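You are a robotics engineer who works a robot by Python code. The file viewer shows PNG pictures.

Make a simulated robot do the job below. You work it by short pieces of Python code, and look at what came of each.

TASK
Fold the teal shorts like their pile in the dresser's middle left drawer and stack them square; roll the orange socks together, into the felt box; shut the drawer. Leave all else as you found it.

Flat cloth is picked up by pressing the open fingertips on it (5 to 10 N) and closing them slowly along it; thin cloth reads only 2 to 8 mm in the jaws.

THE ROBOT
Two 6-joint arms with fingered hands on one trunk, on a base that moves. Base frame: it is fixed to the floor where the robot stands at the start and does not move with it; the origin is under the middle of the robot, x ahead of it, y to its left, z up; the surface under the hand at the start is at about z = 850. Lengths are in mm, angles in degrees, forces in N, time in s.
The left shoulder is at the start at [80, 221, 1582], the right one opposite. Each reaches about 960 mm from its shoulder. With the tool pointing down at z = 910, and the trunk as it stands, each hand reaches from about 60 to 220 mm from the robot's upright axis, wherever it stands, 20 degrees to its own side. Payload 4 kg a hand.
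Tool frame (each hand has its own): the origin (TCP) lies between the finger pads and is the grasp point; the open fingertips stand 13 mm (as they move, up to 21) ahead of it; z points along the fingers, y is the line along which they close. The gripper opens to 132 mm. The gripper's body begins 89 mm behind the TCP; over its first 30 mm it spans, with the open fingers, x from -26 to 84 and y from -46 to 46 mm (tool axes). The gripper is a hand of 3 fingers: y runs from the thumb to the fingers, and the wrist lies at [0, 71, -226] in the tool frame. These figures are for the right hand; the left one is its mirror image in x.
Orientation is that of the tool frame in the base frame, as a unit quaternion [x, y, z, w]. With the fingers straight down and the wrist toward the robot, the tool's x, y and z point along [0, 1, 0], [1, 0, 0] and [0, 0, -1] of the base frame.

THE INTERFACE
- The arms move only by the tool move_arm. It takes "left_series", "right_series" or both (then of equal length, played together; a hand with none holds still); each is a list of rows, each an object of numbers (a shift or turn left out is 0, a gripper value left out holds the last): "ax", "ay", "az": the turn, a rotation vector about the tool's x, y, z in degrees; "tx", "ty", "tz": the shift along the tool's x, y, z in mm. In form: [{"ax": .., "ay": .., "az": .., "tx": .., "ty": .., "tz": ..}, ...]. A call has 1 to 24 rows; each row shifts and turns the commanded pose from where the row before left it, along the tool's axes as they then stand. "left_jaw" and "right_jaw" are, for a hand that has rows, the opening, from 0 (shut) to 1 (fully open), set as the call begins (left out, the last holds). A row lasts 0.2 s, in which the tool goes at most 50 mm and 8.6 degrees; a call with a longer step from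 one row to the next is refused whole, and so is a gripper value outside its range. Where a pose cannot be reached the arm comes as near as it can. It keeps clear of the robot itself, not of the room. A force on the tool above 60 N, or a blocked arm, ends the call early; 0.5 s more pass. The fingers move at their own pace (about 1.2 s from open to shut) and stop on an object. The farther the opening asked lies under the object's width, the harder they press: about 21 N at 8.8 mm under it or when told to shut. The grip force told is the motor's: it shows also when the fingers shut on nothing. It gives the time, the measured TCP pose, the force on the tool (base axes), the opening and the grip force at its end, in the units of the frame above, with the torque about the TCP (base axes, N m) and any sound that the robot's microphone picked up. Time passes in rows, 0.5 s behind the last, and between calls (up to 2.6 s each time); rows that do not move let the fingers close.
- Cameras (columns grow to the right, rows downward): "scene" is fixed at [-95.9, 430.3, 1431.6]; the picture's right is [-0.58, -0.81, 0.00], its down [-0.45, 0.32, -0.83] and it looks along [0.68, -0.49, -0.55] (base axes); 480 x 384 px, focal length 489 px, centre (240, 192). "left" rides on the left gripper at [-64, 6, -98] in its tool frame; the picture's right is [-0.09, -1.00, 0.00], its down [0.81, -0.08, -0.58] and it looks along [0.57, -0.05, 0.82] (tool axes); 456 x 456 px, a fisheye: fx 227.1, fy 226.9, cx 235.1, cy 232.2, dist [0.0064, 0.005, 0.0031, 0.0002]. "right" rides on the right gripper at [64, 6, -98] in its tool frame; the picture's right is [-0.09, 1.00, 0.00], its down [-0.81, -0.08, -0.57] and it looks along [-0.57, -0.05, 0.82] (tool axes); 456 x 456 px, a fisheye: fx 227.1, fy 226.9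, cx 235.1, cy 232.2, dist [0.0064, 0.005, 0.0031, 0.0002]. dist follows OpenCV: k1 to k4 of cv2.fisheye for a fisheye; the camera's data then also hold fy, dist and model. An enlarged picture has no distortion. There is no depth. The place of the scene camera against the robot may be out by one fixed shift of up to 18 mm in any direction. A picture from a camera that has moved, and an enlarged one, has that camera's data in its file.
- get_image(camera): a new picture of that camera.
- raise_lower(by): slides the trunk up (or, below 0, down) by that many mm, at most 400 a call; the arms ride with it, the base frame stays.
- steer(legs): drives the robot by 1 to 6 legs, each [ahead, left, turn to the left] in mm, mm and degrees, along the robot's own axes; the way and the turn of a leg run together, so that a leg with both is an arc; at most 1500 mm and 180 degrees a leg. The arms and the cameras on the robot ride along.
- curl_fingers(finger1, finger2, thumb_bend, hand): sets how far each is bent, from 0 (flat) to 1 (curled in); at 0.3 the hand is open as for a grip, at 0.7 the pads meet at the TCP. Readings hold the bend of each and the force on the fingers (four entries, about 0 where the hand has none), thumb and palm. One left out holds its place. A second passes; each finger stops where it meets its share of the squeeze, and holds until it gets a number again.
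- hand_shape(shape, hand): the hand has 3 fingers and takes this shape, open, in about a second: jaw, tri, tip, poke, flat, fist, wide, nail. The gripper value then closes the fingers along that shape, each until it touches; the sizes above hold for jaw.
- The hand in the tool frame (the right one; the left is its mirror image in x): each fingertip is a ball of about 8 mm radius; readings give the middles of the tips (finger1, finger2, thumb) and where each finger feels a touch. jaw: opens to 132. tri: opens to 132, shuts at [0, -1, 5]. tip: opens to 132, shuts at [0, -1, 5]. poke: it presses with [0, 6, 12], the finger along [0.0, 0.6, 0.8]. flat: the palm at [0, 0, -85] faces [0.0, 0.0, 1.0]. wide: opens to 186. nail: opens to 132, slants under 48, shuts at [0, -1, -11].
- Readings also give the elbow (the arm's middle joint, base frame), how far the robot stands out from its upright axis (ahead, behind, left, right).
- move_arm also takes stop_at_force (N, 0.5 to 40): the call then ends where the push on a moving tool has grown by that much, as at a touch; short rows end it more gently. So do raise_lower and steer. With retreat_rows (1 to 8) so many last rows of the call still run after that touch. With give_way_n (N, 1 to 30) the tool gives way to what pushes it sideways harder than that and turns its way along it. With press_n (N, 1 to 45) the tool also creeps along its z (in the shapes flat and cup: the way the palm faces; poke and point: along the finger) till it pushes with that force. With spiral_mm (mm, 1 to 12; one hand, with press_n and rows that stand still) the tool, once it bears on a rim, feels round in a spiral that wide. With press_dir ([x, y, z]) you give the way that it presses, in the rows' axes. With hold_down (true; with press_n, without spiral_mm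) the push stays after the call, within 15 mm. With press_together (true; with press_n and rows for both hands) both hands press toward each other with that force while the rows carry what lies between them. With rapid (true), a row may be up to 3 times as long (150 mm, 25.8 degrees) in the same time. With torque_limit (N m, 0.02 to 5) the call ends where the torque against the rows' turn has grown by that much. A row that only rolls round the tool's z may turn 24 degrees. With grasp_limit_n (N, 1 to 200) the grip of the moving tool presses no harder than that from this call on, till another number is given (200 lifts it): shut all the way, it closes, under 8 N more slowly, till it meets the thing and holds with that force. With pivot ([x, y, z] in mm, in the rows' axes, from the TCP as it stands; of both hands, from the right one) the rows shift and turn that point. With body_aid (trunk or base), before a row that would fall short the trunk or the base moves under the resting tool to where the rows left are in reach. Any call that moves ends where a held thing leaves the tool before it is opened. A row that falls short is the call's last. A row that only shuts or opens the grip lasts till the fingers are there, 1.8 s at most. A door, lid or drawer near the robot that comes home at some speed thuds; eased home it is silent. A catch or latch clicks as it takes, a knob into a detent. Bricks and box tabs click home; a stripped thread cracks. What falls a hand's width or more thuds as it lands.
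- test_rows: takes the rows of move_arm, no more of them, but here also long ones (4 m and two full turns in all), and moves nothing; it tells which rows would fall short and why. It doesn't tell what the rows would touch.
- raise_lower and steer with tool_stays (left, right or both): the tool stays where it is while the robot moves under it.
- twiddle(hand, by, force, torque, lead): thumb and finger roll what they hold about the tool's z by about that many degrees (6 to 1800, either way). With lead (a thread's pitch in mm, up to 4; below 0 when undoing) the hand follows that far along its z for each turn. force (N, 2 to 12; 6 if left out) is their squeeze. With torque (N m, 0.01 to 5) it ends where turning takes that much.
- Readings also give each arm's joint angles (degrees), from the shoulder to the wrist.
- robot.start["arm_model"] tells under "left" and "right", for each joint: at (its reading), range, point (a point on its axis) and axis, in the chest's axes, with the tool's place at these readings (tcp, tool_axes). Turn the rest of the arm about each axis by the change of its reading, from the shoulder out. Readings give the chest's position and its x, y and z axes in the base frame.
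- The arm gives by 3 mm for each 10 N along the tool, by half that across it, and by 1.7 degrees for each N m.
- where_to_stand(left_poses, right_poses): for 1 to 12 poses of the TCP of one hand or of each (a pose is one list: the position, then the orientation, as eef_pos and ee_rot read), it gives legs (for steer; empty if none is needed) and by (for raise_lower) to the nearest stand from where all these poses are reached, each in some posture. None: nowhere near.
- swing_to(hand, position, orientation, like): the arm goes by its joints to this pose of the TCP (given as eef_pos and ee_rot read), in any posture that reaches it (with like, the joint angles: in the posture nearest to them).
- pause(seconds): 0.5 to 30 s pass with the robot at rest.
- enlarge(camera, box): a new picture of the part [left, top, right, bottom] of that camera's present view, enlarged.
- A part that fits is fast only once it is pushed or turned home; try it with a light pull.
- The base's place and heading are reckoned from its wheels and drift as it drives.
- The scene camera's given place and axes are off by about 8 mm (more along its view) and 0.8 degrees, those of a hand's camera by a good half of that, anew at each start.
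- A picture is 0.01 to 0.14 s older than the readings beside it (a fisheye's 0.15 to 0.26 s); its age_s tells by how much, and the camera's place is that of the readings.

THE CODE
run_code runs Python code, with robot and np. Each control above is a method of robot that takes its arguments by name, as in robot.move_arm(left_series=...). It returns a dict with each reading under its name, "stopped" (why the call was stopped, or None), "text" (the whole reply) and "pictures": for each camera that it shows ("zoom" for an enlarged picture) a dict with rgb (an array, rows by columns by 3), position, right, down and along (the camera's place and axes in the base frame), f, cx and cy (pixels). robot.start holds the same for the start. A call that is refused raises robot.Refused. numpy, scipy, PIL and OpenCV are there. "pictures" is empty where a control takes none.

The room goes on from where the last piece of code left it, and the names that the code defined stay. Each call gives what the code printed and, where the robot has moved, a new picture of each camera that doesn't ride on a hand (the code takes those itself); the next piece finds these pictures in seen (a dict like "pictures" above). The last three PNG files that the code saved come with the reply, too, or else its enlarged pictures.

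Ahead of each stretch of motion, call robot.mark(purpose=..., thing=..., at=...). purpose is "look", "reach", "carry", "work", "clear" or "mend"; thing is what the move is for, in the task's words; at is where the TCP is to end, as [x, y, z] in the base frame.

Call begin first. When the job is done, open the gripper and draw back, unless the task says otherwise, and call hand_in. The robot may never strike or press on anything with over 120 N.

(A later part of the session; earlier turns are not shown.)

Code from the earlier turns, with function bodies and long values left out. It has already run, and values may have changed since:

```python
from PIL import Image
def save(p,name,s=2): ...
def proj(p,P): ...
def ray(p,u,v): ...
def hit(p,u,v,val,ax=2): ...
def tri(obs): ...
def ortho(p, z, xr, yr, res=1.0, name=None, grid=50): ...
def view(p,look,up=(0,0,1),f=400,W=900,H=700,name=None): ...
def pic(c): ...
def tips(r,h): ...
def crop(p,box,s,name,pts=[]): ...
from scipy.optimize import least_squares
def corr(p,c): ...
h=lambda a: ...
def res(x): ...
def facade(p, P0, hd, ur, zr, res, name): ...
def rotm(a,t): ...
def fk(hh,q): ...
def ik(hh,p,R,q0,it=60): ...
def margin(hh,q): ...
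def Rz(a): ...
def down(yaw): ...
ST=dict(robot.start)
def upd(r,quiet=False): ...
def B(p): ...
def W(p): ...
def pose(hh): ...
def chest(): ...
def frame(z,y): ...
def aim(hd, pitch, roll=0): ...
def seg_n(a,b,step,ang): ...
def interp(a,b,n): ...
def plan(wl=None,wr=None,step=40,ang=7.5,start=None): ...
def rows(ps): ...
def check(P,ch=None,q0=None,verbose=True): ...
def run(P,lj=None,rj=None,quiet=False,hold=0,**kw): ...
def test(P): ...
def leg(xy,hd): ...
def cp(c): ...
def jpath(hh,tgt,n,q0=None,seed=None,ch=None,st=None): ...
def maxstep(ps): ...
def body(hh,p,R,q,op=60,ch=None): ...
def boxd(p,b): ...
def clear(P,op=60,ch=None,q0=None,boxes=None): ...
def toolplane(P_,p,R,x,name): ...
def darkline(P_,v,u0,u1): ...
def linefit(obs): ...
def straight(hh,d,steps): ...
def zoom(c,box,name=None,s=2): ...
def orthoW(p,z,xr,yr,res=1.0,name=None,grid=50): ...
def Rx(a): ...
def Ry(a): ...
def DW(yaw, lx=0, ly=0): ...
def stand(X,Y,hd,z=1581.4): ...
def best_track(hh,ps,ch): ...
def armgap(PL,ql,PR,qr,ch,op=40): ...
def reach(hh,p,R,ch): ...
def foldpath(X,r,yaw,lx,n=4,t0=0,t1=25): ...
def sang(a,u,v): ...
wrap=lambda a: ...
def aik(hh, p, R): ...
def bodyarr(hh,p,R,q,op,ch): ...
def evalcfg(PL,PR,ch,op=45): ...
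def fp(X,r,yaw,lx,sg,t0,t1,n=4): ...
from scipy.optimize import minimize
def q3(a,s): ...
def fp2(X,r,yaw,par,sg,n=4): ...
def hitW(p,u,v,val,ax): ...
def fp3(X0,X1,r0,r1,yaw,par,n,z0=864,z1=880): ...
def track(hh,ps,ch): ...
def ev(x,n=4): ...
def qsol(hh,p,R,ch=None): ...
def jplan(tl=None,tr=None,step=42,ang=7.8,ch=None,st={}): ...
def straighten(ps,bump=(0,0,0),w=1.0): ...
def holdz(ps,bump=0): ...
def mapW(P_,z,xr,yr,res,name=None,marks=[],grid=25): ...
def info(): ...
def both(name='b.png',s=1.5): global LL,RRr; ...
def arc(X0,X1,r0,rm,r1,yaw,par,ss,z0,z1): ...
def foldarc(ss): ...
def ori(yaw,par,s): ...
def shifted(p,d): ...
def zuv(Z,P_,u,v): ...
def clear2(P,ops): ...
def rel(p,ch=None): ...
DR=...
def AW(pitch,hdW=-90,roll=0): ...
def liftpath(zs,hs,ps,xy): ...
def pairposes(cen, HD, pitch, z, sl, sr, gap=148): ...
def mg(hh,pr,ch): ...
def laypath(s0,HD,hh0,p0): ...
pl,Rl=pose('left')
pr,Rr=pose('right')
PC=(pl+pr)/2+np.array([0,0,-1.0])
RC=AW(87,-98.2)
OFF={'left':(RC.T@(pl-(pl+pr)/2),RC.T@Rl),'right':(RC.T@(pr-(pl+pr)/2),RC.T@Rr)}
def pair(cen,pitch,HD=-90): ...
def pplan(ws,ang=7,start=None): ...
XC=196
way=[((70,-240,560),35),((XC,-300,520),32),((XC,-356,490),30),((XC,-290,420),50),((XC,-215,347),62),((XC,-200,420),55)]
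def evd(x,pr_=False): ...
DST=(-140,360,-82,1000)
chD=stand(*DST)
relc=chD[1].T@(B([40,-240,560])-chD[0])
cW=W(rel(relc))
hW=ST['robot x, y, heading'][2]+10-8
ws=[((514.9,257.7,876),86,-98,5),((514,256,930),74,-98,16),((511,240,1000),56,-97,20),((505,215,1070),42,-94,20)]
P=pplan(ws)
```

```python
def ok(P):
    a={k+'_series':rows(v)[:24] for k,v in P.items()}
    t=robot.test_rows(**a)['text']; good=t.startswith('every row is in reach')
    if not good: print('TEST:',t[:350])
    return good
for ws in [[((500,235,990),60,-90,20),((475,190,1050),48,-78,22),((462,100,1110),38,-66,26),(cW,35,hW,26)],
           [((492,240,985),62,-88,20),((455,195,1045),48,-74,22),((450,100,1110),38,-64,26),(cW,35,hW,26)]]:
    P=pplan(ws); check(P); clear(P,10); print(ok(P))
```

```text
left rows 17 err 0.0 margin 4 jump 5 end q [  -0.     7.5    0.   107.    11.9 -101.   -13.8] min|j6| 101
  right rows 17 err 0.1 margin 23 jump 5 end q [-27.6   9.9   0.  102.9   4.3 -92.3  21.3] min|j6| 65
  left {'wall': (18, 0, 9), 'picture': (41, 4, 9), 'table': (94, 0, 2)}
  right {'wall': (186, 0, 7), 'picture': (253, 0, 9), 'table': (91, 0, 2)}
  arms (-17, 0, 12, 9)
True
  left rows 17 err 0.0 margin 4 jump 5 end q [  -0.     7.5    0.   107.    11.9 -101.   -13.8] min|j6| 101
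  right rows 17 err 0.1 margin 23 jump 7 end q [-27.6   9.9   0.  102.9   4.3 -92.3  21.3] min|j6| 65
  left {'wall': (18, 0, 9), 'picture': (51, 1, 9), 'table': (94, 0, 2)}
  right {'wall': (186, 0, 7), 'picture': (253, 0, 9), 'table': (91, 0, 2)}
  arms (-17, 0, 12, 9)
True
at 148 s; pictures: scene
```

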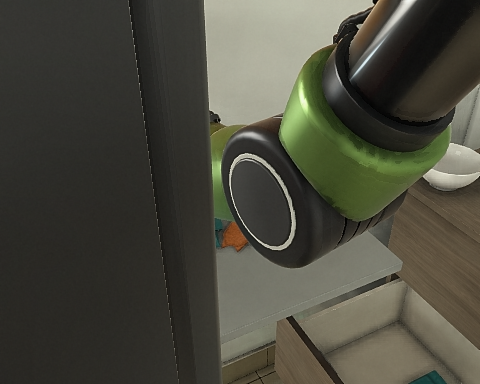

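```python
r=run(P); info(); both('b.png'); save(cp('scene'),'a.png')
print({k:W(v[0]) for k,v in pair(cW,35,hW).items()})
```

```text
t 152.1 stopped None base [57.1, 401.7, -59.7] chest [59.3, 397.4, 1580.8]
  left W [ 506.6   25.1 1140.7] F [-0.5, 0.1, -1.2] open 7.4 grip 20.3 q [-0.1, 7.0, 0.0, 108.2, 12.0, -101.4, -13.3]
  right W [ 407.4  -34.5 1140. ] F [0.5, -0.5, -1.8] open 9.2 grip 20.9 q [-27.9, 9.3, 0.0, 104.1, 4.2, -92.6, 21.7]
  dF L [-5.1 -3.2 -0.6] R [ 1.5  0.8 -2.9] fingers [0.0, 0.0, 0.1, 0.0, 0.1, 0.1] [0.1, 0.0, 0.1, 0.1, 0.1, 0.0]
{'left': array([ 506.7,   26.2, 1139.3]), 'right': array([ 408.4,  -33.9, 1140.3])}
at 153 s; pictures: scene, b.png, a.png
```

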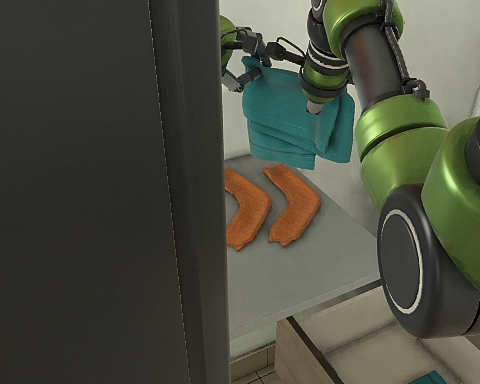

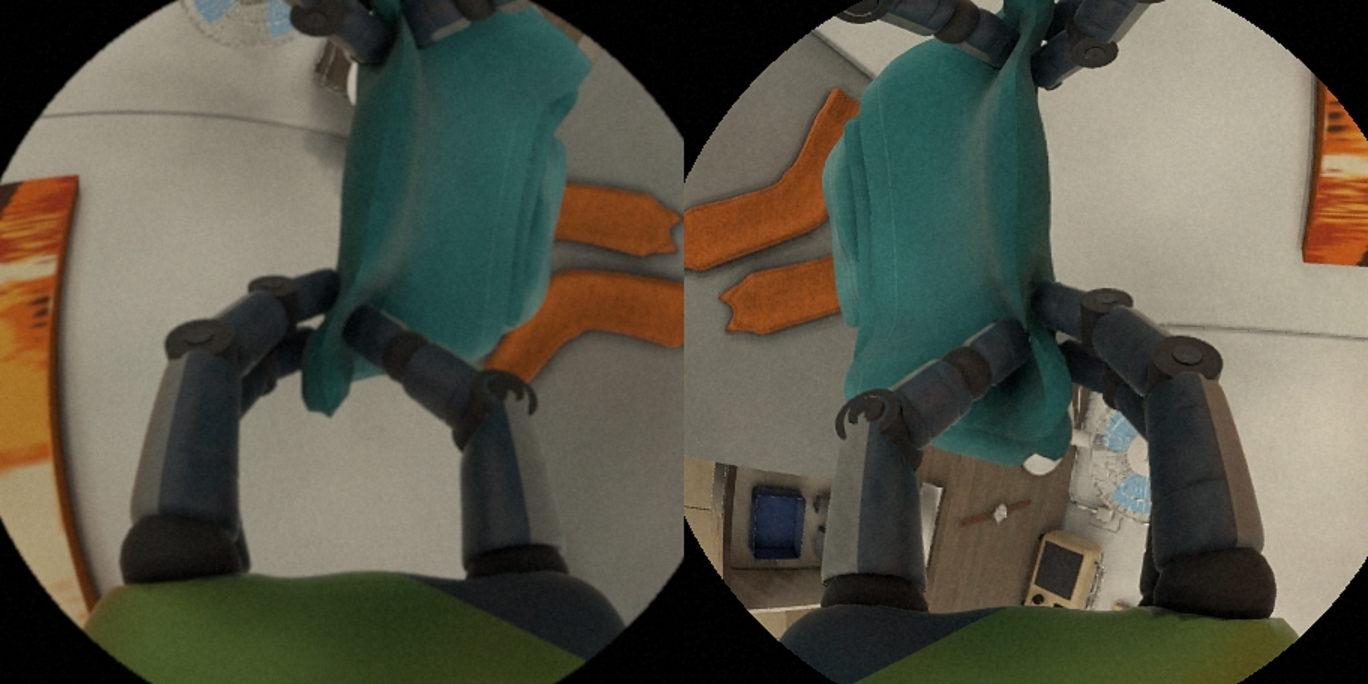

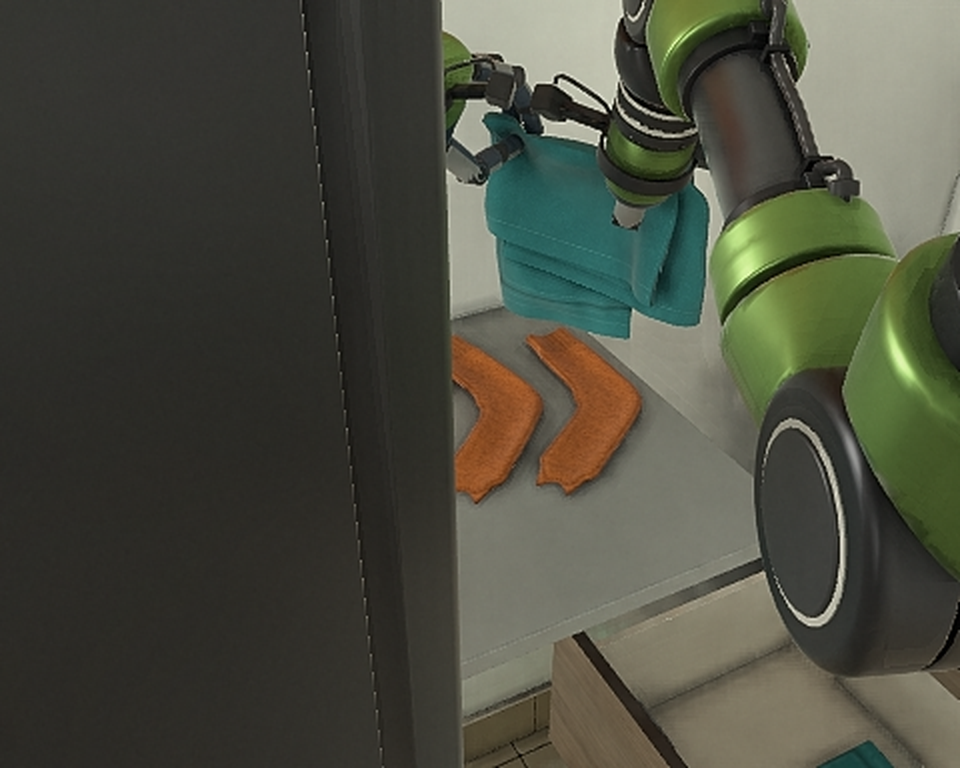

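```python
ZS0=zoom('scene',[220,40,370,180],'a.png'); ZL=zoom('left',[290,10,440,260],'b.png'); ZR=zoom('right',[60,20,210,300],'c.png')
print(proj(shifted(ZS0,[-7,-20,0]),tips(ST,'left'))*2, proj(shifted(ZS0,[-7,-20,0]),[LL['position'],RRr['position']])*2)
```

```text
[[301.3 147.6]
 [239.  117. ]
 [245.8 188.1]] [[203.3  49.8]
 [360.1  87.7]]
at 156 s; pictures: a.png, b.png, c.png
```

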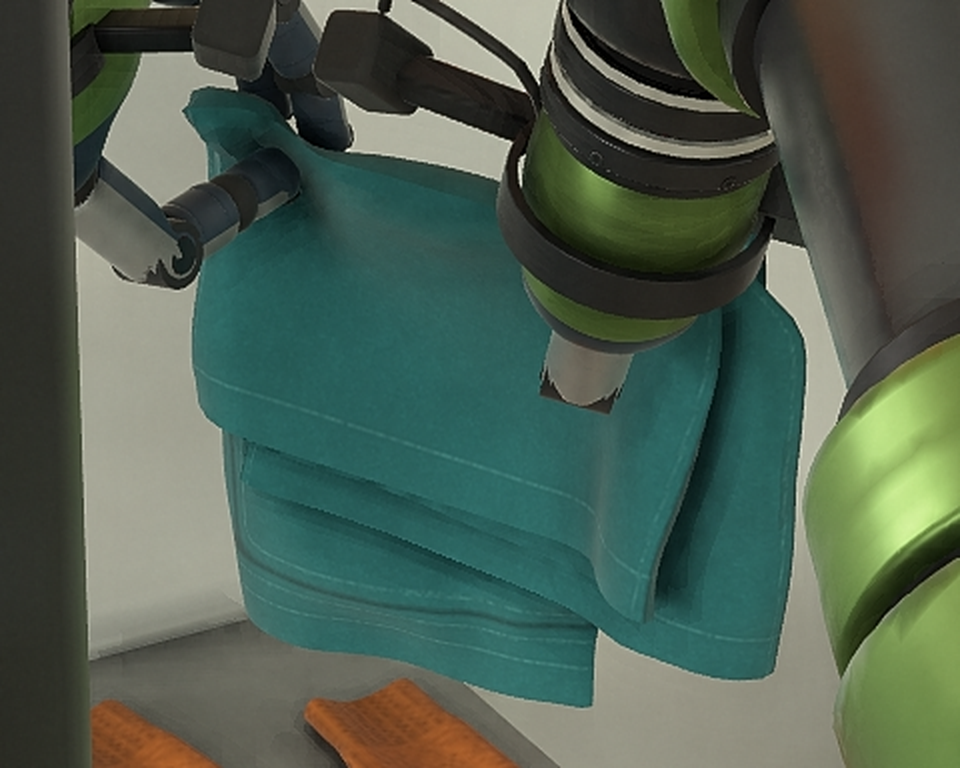

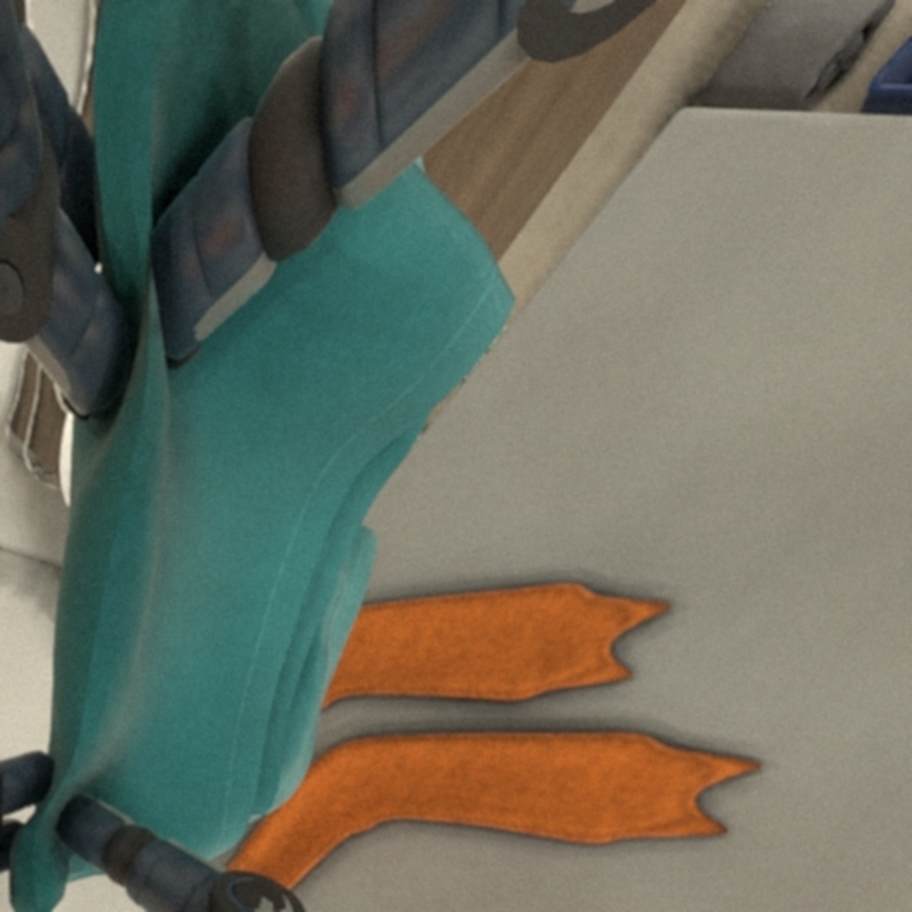

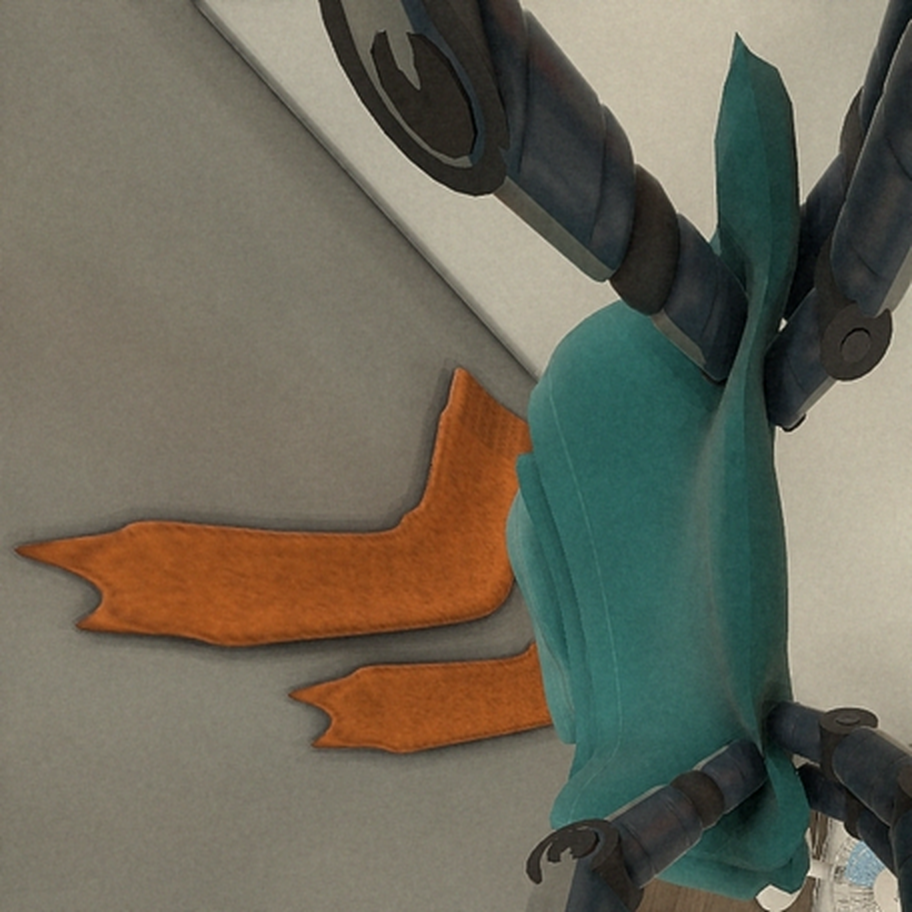

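```python
T=tips(ST,'left')
o=least_squares(lambda d:np.r_[(proj(shifted(ZS0,d),T[[0,2]])*2-[[327,125],[272,176]]).ravel()/3,(d-[-7,-20,0])/8],[-7,-20,0]); print(o.x)
ZS=shifted(ZS0,o.x); pl,_=pose('left');pr,_=pose('right'); cen=(pl+pr)/2; Hm=Rz(hW-10)
def loc(X): return (X-cen)@Hm
for nm,ob_ in [('waist outer',[(ZS,592,706),(ZL,372,530),(ZR,572,742)]),('hem top outer',[(ZS,645,622),(ZL,514,298)]),('waist centre',[(ZS,275,638),(ZR,508,535)]),('hem inner',[(ZS,205,412),(ZR,530,405)])]:
    X,e_=tri([(p_,u/2,v/2) for p_,u,v in ob_]); print(nm,'ahead,left,up',loc(X),np.round(e_,1))
for uv in [(773,674),(805,350),(188,110),(245,445)]:
    for ah in [10,30]:
        d=ray(ZS,uv[0]/2,uv[1]/2)@Hm; o_=loc(ZS['position']); print(uv,o_+d*(ah-o_[0])/d[0],end=' ')
    print()
```

```text
[ -3.5 -13.1  -5.4]
waist outer ahead,left,up [  12.6  -57.9 -163.1] [1.8 1.6 1.1]
hem top outer ahead,left,up [ -30.  -87. -103.] [0. 0.]
waist centre ahead,left,up [  10.3   59.7 -172.9] [0.2 0.2]
hem inner ahead,left,up [ -9.8  73.9 -83.7] [1.5 1.5]
(773, 674) [  10.  -114.9 -133.3] (773, 674) [  30.  -108.8 -145.7] 
(805, 350) [  10.  -111.4  -26.8] (805, 350) [  30.  -105.1  -36.1] 
(188, 110) [10.  93.1  6.9] (188, 110) [ 30.  105.2  -1.5] 
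(245, 445) [  10.    72.1 -102.7] (245, 445) [  30.    83.6 -114.2]
at 156 s; pictures: none, as the robot has not moved
```

```python
lg=leg(B([-135,362,0]),-92); print(lg)
r=upd(robot.steer(legs=[lg])); print(W(r['robot x, y, heading'][:2]+[0])); both('b.png')
La,Ra=LL,RRr
A=mapW(LL,330,(-300,550),(-500,50),1.2,grid=50); Bm=mapW(RRr,330,(-300,550),(-500,50),1.2,grid=50)
Image.fromarray(np.hstack([np.array(A),np.array(Bm)])).save('a.png')
```

```text
[-10.12928198992504, -130.3676187421913, -32.3]
t 158.1 stopped None base [-65.3, 379.2, -91.8] chest [-70.5, 375.4, 1580.9]
  left W [ 102.9 -237.1 1140.5] F [-0.3, 0.4, -0.6] open 7.1 grip 21.3 q [0.0, 6.8, 0.0, 108.2, 12.0, -100.9, -13.6]
  right W [ -13.  -235.  1139.9] F [0.0, -1.0, -1.7] open 9.4 grip 20.9 q [-27.9, 9.3, 0.0, 104.0, 4.1, -92.5, 21.7]
[-130.2  362.1    0. ]
at 158 s; pictures: scene, b.png, a.png
```

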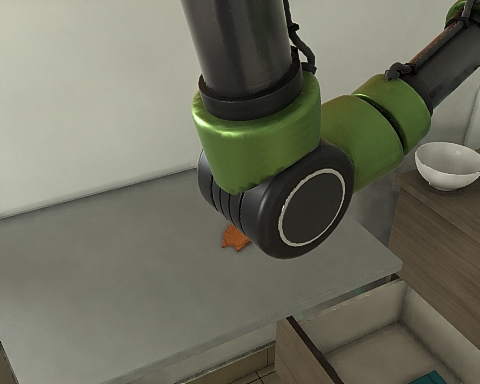

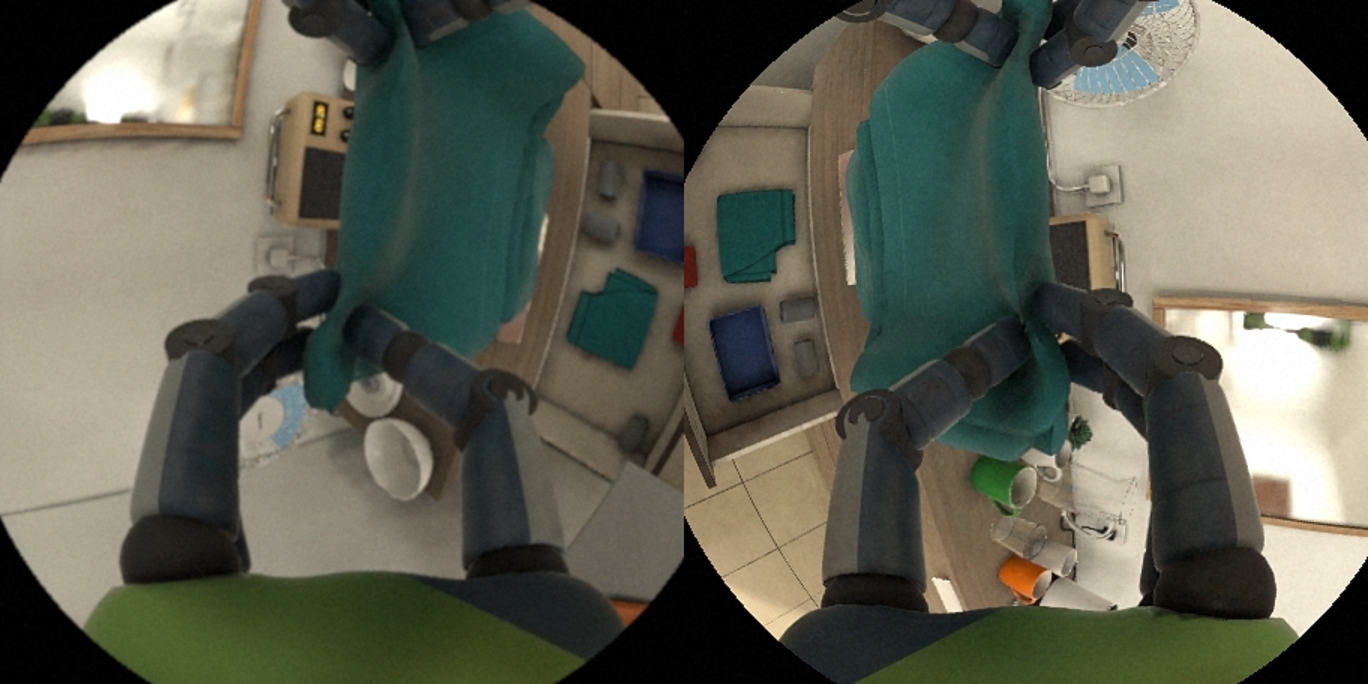

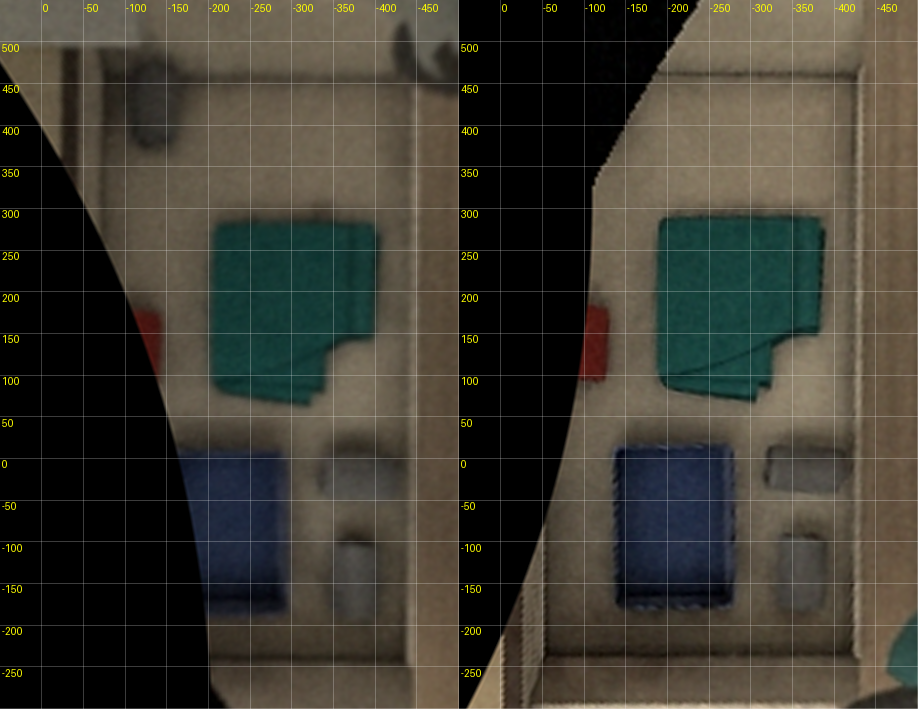

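```python
tc=hitW(La,628/1.5,462/1.5,850,2); print('shelf corner',tc, hitW(La,565/1.5,570/1.5,850,2))
bb=body('left',*pose('left'),np.array(ST['left_joint angles']),10); print(max(W(a)[0]+r_ for a,r_ in bb))
if max(W(a)[0]+r_ for a,r_ in bb)<tc[0]-15:
    r=upd(robot.raise_lower(by=-400)); both('b.png'); Lb,Rb=LL,RRr
    A=mapW(LL,328,(-50,400),(-480,-80),0.65,grid=25); Bm=mapW(RRr,328,(-50,400),(-480,-80),0.65,grid=25)
    Image.fromarray(np.hstack([np.array(A),np.array(Bm)])).save('a.png')
```

```text
shelf corner [ 242.2 -131.6  850. ] [ 420.7 -117.8  850. ]
214.4752442672898
t 165.8 stopped None base [-65.3, 379.2, -91.8] chest [-69.2, 376.1, 1180.7]
  left W [ 103.5 -236.2  741. ] F [0.7, 0.4, -0.5] open 6.2 grip 20.6 q [-0.1, 6.9, 0.0, 108.3, 12.0, -101.0, -13.5]
  right W [ -11.5 -234.4  740.7] F [-1.0, -1.1, -1.6] open 9.4 grip 20.9 q [-28.0, 9.4, 0.0, 104.0, 4.0, -92.6, 21.8]
at 166 s; pictures: scene, b.png, a.png
```

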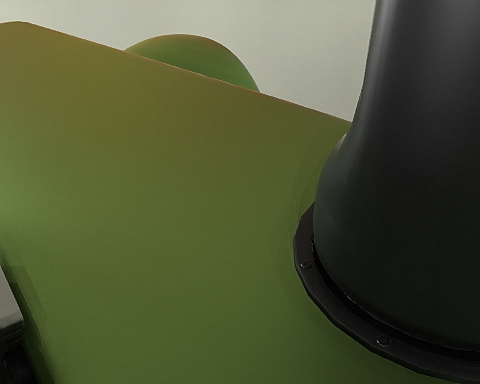

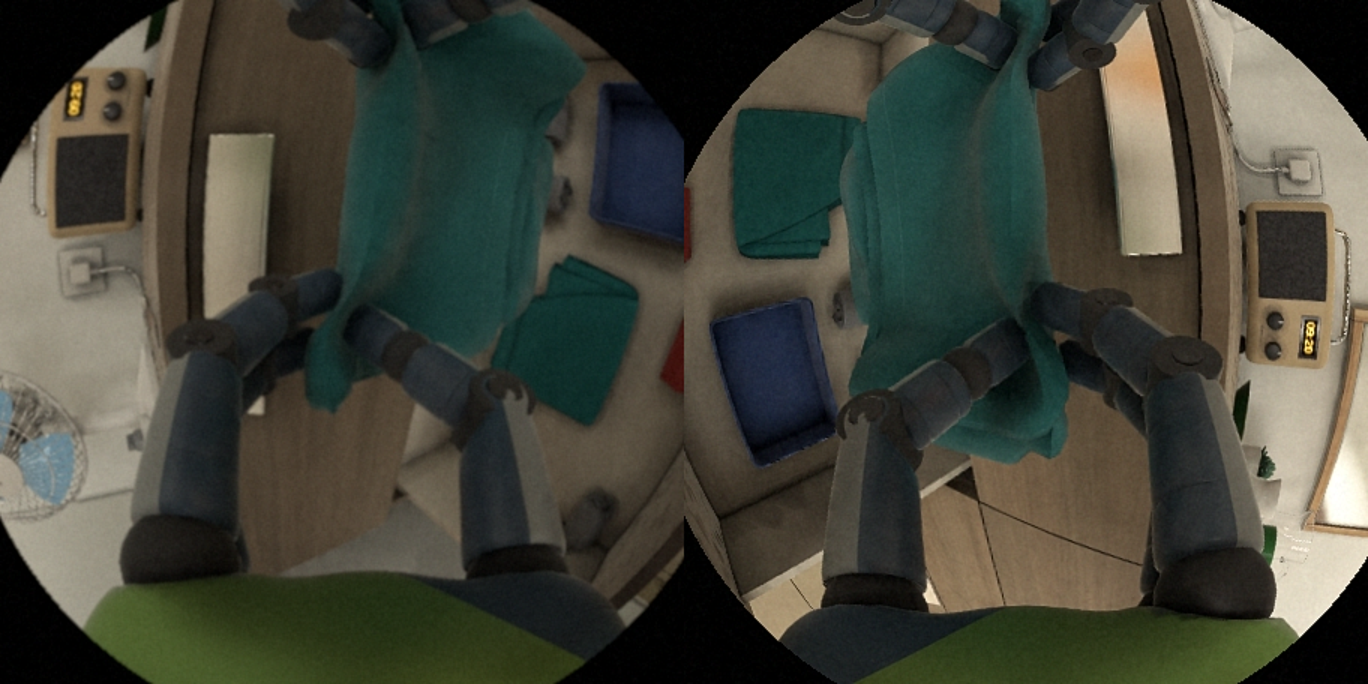

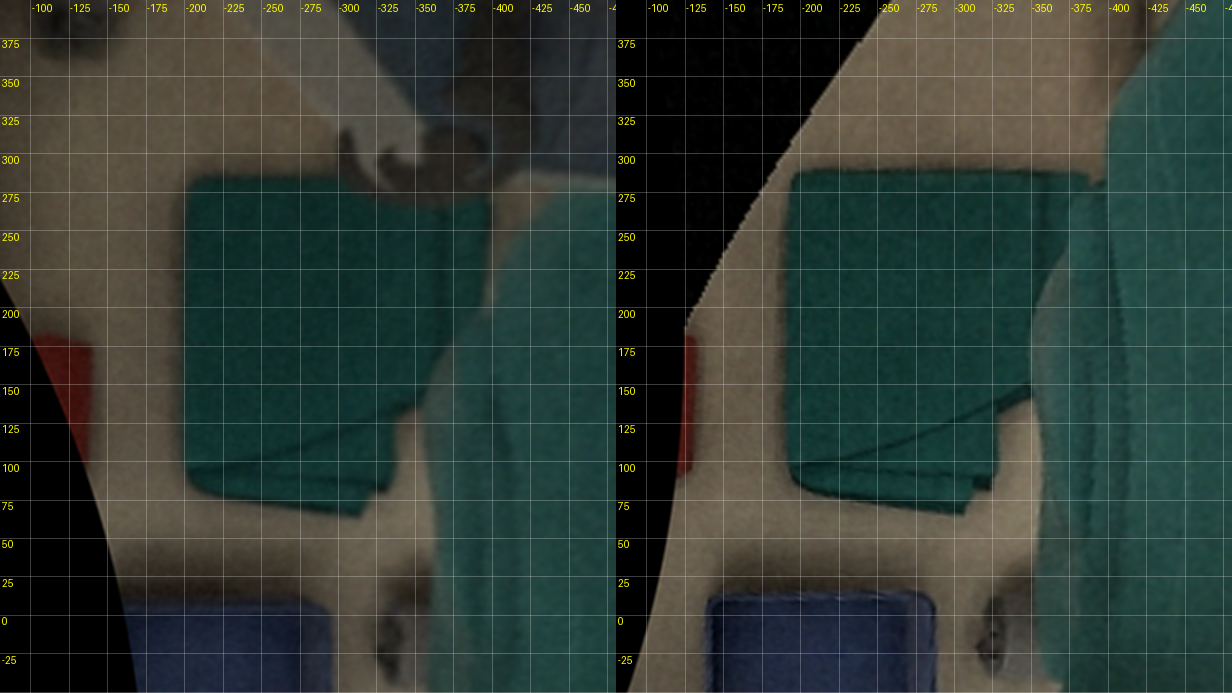

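```python
h15=lambda u,v:(u/1.5-.5,v/1.5-.5)
print('pull top R',W(tri([(Lb,*h15(210,134)),(Rb,*h15(1181-684,253))])[0]),'low R',W(tri([(Lb,*h15(274,134)),(Rb,*h15(1122-684,255))])[0]))
r=upd(robot.raise_lower(by=-185)); both('b.png'); Lc_,Rc_=LL,RRr
A=mapW(LL,328,(-50,400),(-480,-80),0.65,grid=25); Bm=mapW(RRr,328,(-50,400),(-480,-80),0.65,grid=25)
Image.fromarray(np.hstack([np.array(A),np.array(Bm)])).save('a.png')
```

```text
pull top R [  17.7 -354.1  771.1] low R [  17.6 -337.   737.7]
t 168.6 stopped None base [-65.3, 379.2, -91.8] chest [-69.2, 376.4, 996.2]
  left W [ 103.3 -237.   556.5] F [-0.1, 0.3, -0.3] open 6.2 grip 21.3 q [-0.1, 7.0, 0.0, 108.1, 12.0, -100.9, -13.5]
  right W [ -12.1 -234.7  556. ] F [-0.4, -0.9, -1.8] open 9.4 grip 21.0 q [-27.9, 9.5, 0.0, 103.9, 4.1, -92.6, 21.7]
at 169 s; pictures: scene, b.png, a.png
```

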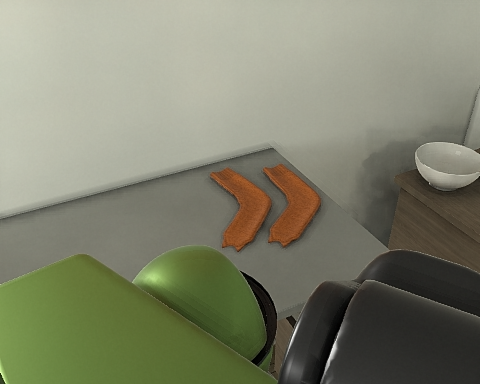

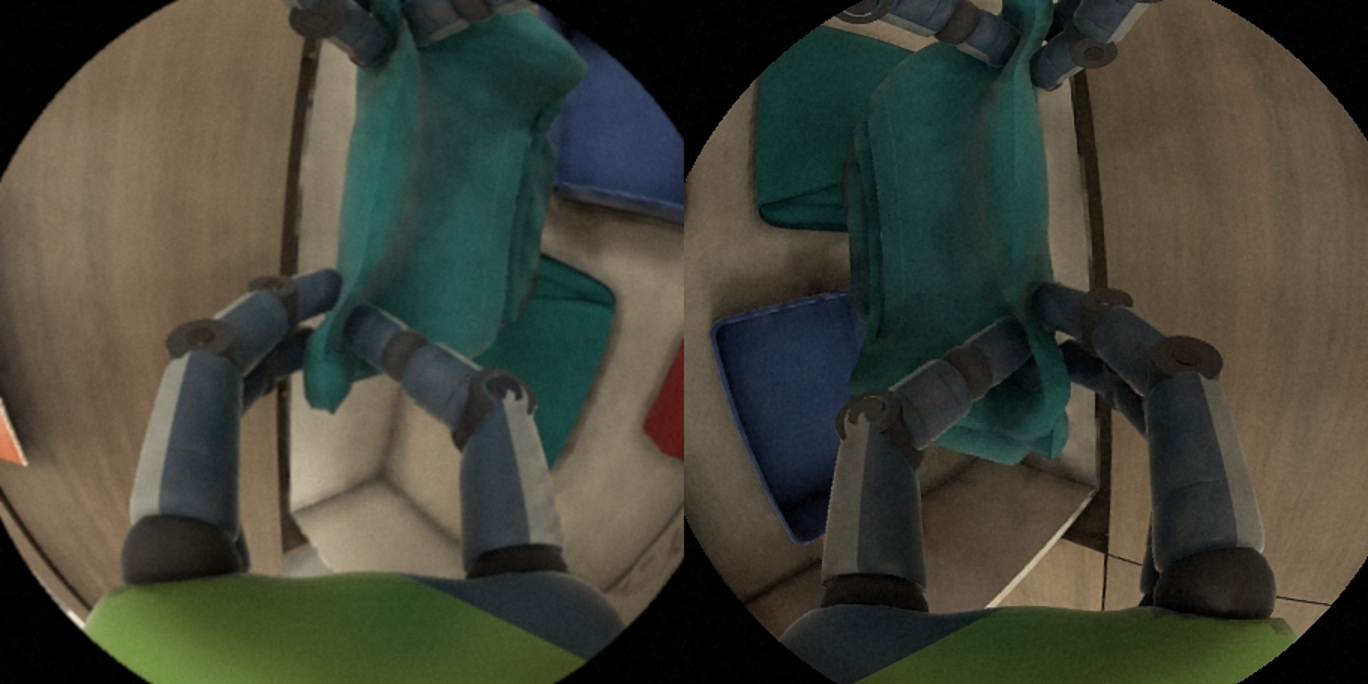

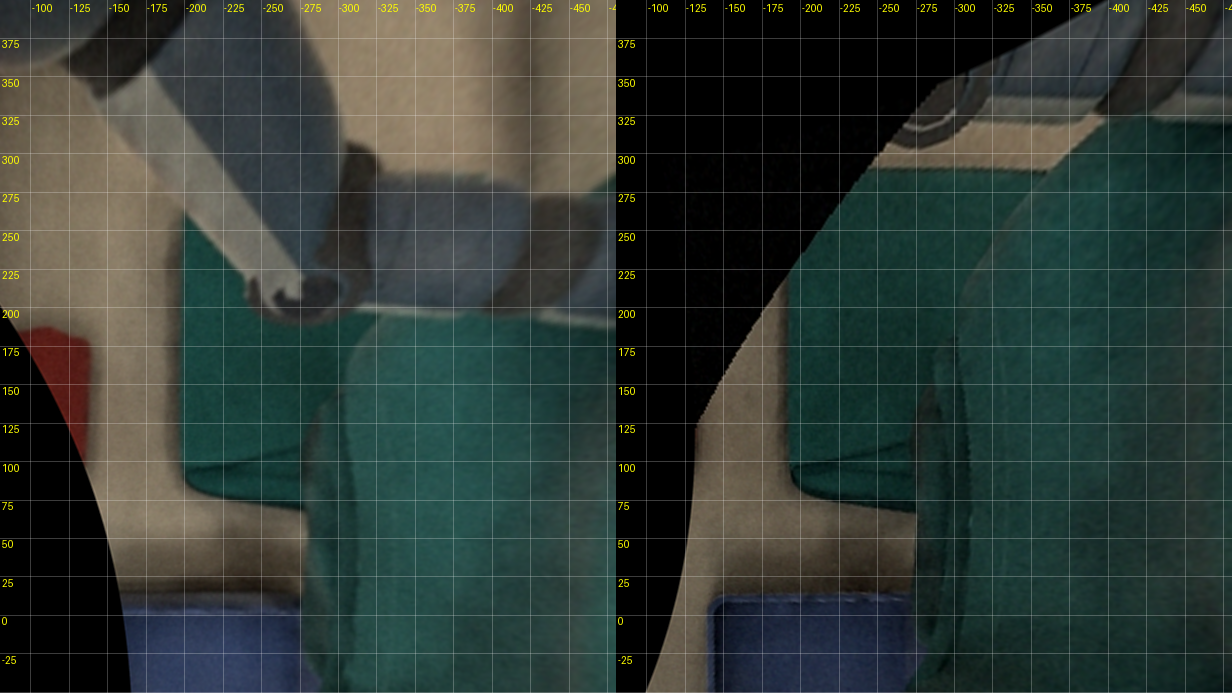

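```python
for nm,P_,pts in [('L',Lc_,[(283,240),(291,130),(281,500)]),('R',Rc_,[(1103-684,240),(1095-684,130),(1108-684,500)]),('Lb',Lb,[(404,440),(394,495)])]:
    print(nm,[hitW(P_,*h15(*uv),527.5,2) for uv in pts])
print('pull',hitW(Lb,*h15(274,134),729.5,2),hitW(Lb,*h15(210,134),766,2), 'low L corner',W(tri([(Lb,*h15(263,414)),(Lc_,*h15(26,465))])[0]))
XC=197
def lay1(): return [((120,-250,545),28,-90,22),((XC,-300,520),20,-90,20),((XC,-348,505),16,-90,12)]
lay2=[((XC,-354,492),16,-90,6),((XC,-345,475),20,-90,10),((XC,-290,418),42,-90,16),((XC,-224,352),60,-90,16)]
DR['upper']=((-1100,-900,527),(530,-372,802)); DR['front']=((-285,-53,280),(515,-31,526)); DR['table']=((240,-135,822),(705,615,850))
P=pplan(lay1()+lay2); check(P); clear(P,22,boxes={k:DR[k] for k in ['table','upper','front']}); print(len(P['left']))
P=pplan(lay1()); print(ok(P))
```

```text
L [array([  85.1, -374.1,  527.5]), array([   3.5, -377.1,  527.5]), array([ 343.9, -373.1,  527.5])]
R [array([  28.2, -364.1,  527.5]), array([ 112.4, -370.1,  527.5]), array([-188.8, -359.4,  527.5])]
Lb [array([ 336. , -384.4,  527.5]), array([ 438.6, -378.2,  527.5])]
pull [  11.8 -362.4  729.5] [   9.7 -392.2  766. ] low L corner [ 212.4 -349.8  734.9]
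  left rows 30 err 0.2 margin 17 jump 4 end q [ 15.2  26.9   0.   52.    5.1 -92.1 -31.1] min|j6| 63
  right rows 30 err 15.4 margin 10 jump 12 end q [-35.4  46.6   0.   15.6  20.7 -60.6  21.7] min|j6| 45
  left {'table': (35, 30, 15), 'upper': (3, 14, 0), 'front': (34, 30, 10)}
  right {'table': (182, 9, 9), 'upper': (4, 14, 1), 'front': (59, 30, 8)}
  arms (-11, 0, 7, 7)
31
True
at 169 s; pictures: scene
```

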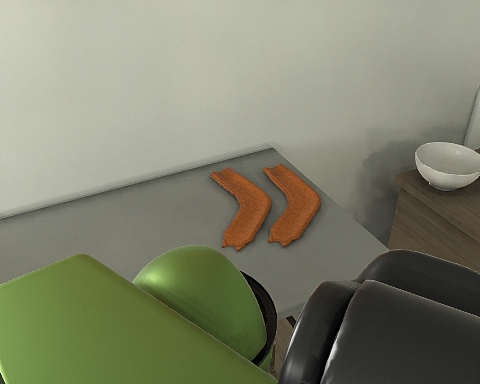

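```python
ws=[((110,-255,555),29,-90,22),((XC,-300,545),20,-90,20),((XC,-335,540),16,-90,14)]
P=pplan(ws); check(P); clear(P,22,boxes={k:DR[k] for k in ['table','upper','front']})
ch2=(chest()[0]-[0,0,35],chest()[1]); stt=pair((XC,-335,505),16)
P2=pplan(lay2,start=stt); q0={k:qsol(k,*v,ch2) for k,v in stt.items()}; check(P2,ch2,q0); clear(P2,22,ch2,q0,boxes={k:DR[k] for k in ['table','upper','front']})
if ok(P):
    r=run(P)
    if not r['stopped']: r=upd(robot.raise_lower(by=-35))
both('b.png')
for nm,P_ in [('L',LL),('R',RRr)]: print(nm,W(P_['position']))
A=mapW(LL,328,(0,400),(-480,-130),0.6,grid=25); Bm=mapW(RRr,328,(0,400),(-480,-130),0.6,grid=25)
Image.fromarray(np.hstack([np.array(A),np.array(Bm)])).save('a.png')
```

```text
left rows 12 err 0.2 margin 16 jump 4 end q [ 16.6  19.3   0.   78.9  23.8 -72.2 -38. ] min|j6| 72
  right rows 12 err 0.3 margin 25 jump 6 end q [-37.2  31.1   0.   59.6 -13.3 -56.6  31.3] min|j6| 57
  left {'table': (40, 4, 9), 'upper': (15, 12, 0), 'front': (80, 0, 6)}
  right {'table': (166, 9, 9), 'upper': (16, 12, 1), 'front': (79, 0, 6)}
  arms (-11, 0, 7, 7)
  left rows 17 err 0.2 margin 16 jump 4 end q [ 15.2  25.1   0.   60.9   5.1 -99.1 -30.5] min|j6| 68
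  right rows 17 err 0.2 margin 33 jump 4 end q [-35.4  39.5   0.   35.3  19.2 -72.6  26.1] min|j6| 52
  left {'table': (40, 16, 15), 'upper': (9, 3, 0), 'front': (24, 17, 10)}
  right {'table': (202, 0, 9), 'upper': (10, 2, 1), 'front': (43, 17, 10)}
  arms (-10, 0, 7, 7)
t 171.8 stopped None base [-65.2, 379.2, -91.8] chest [-68.4, 375.8, 996.2]
  left W [ 255.1 -335.4  538.3] F [-1.0, 1.0, -0.6] open 6.2 grip 20.8 q [16.6, 18.6, 0.0, 80.2, 23.7, -72.6, -38.0]
  right W [ 140.  -333.7  539.2] F [-1.1, -1.1, -2.3] open 9.7 grip 20.9 q [-37.5, 30.3, 0.0, 61.3, -13.6, -57.3, 31.6]
t 172.8 stopped None base [-65.2, 379.2, -91.8] chest [-68.5, 375.8, 960.5]
  left W [ 255.1 -335.8  504.1] F [-0.6, 0.8, -0.3] open 6.2 grip 21.0 q [16.6, 18.6, 0.0, 80.4, 23.6, -72.8, -37.8]
  right W [ 139.8 -334.1  504.9] F [-1.3, -1.1, -2.3] open 9.7 grip 21.9 q [-37.5, 30.4, 0.0, 61.5, -13.5, -57.6, 31.5]
L [ 215.2 -225.7  542.9]
R [ 168.6 -222.8  542.2]
at 173 s; pictures: scene, b.png, a.png
```

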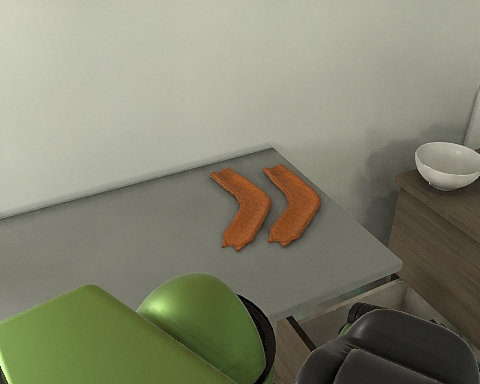

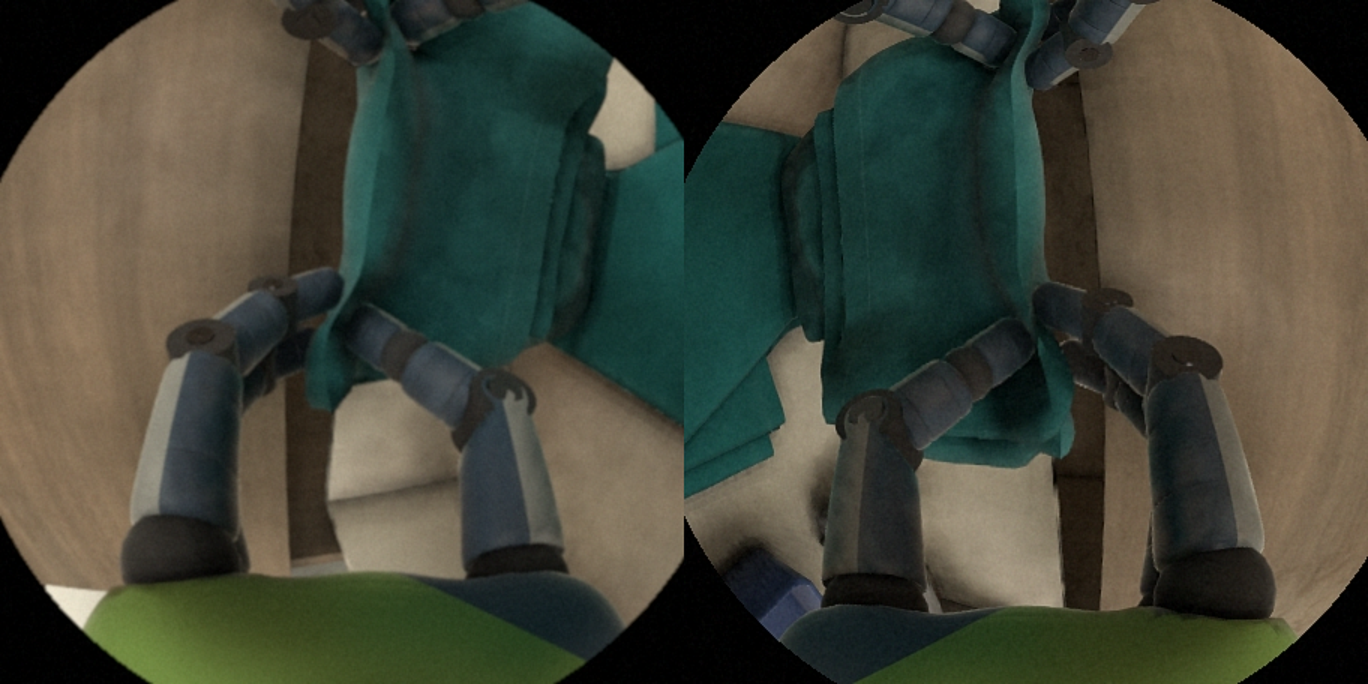

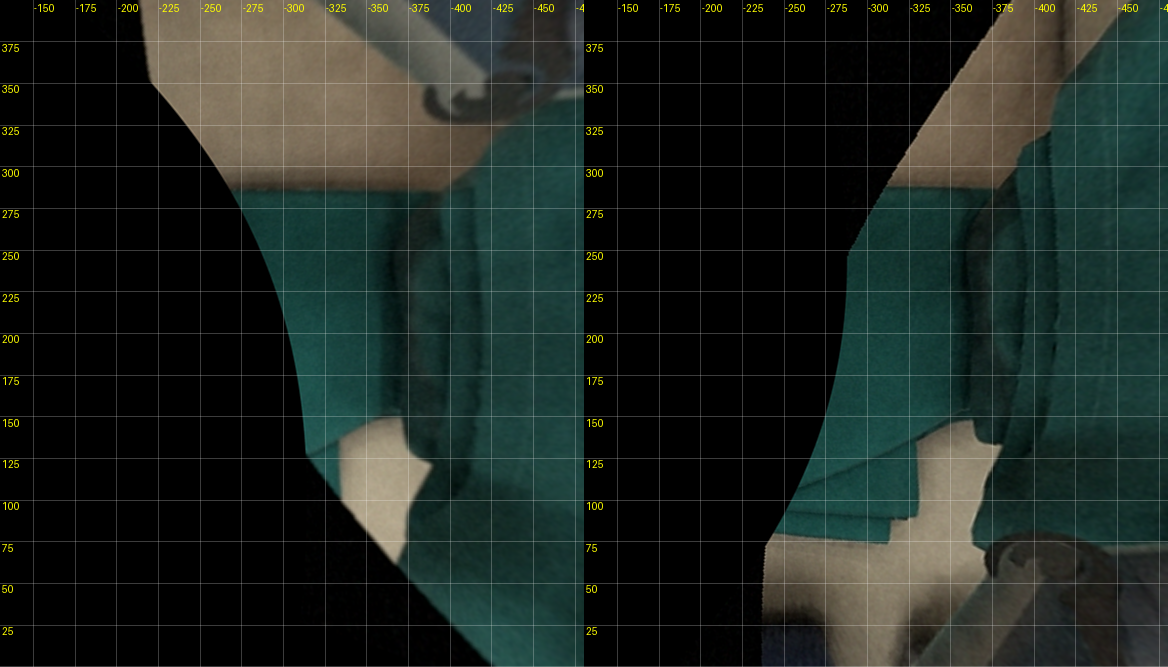

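```python
XC=198.5
ws=[((XC,-346,501),11,-90,6),((XC,-359,497),8,-90,4)]
P=pplan(ws,ang=3); check(P); clear(P,16,boxes={k:DR[k] for k in ['table','upper','front']})
FL0=np.array(ST['left_force']);FR0=np.array(ST['right_force'])
if ok(P): r=run(P,stop_at_force=5); info()
both('b.png'); print(W(tips(ST,'left')),W(tips(ST,'right')))
A=mapW(LL,328,(0,400),(-480,-230),0.6,grid=25); Bm=mapW(RRr,328,(0,400),(-480,-230),0.6,grid=25)
Image.fromarray(np.hstack([np.array(A),np.array(Bm)])).save('a.png')
```

```text
left rows 6 err 0.1 margin 46 jump 4 end q [ 16.3  20.8   0.   70.9  29.6 -59.5 -44.3] min|j6| 60
  right rows 6 err 0.2 margin 47 jump 4 end q [-36.7  33.9   0.   49.3 -22.2 -43.8  36.2] min|j6| 44
  left {'table': (44, 6, 15), 'upper': (6, 5, 0), 'front': (24, 6, 10)}
  right {'table': (202, 0, 9), 'upper': (6, 6, 1), 'front': (41, 6, 10)}
  arms (-10, 0, 7, 7)
t 176.2 stopped None base [-65.3, 379.2, -91.8] chest [-68.5, 375.8, 960.5]
  left W [ 255.7 -359.5  496.5] F [-1.6, 0.8, -0.7] open 6.2 grip 21.3 q [16.4, 20.1, 0.0, 72.4, 29.6, -60.4, -44.0]
  right W [ 140.7 -357.3  495.8] F [1.9, -0.7, -0.8] open 9.7 grip 21.2 q [-36.9, 32.8, 0.0, 51.2, -22.1, -44.4, 36.2]
  dF L [-1.  -0.2 -0.4] R [3.1 0.9 1.5] fingers [0.1, 0.0, 0.1, 0.1, 0.0, 0.1] [0.1, 0.0, 0.0, 0.0, 0.1, 0.0]
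[[ 242.8 -364.9  508.5]
 [ 267.3 -367.5  513.9]
 [ 255.5 -359.3  494.7]] [[ 154.4 -359.5  504.5]
 [ 131.  -367.2  511.1]
 [ 141.1 -357.   488.6]]
at 176 s; pictures: scene, b.png, a.png
```

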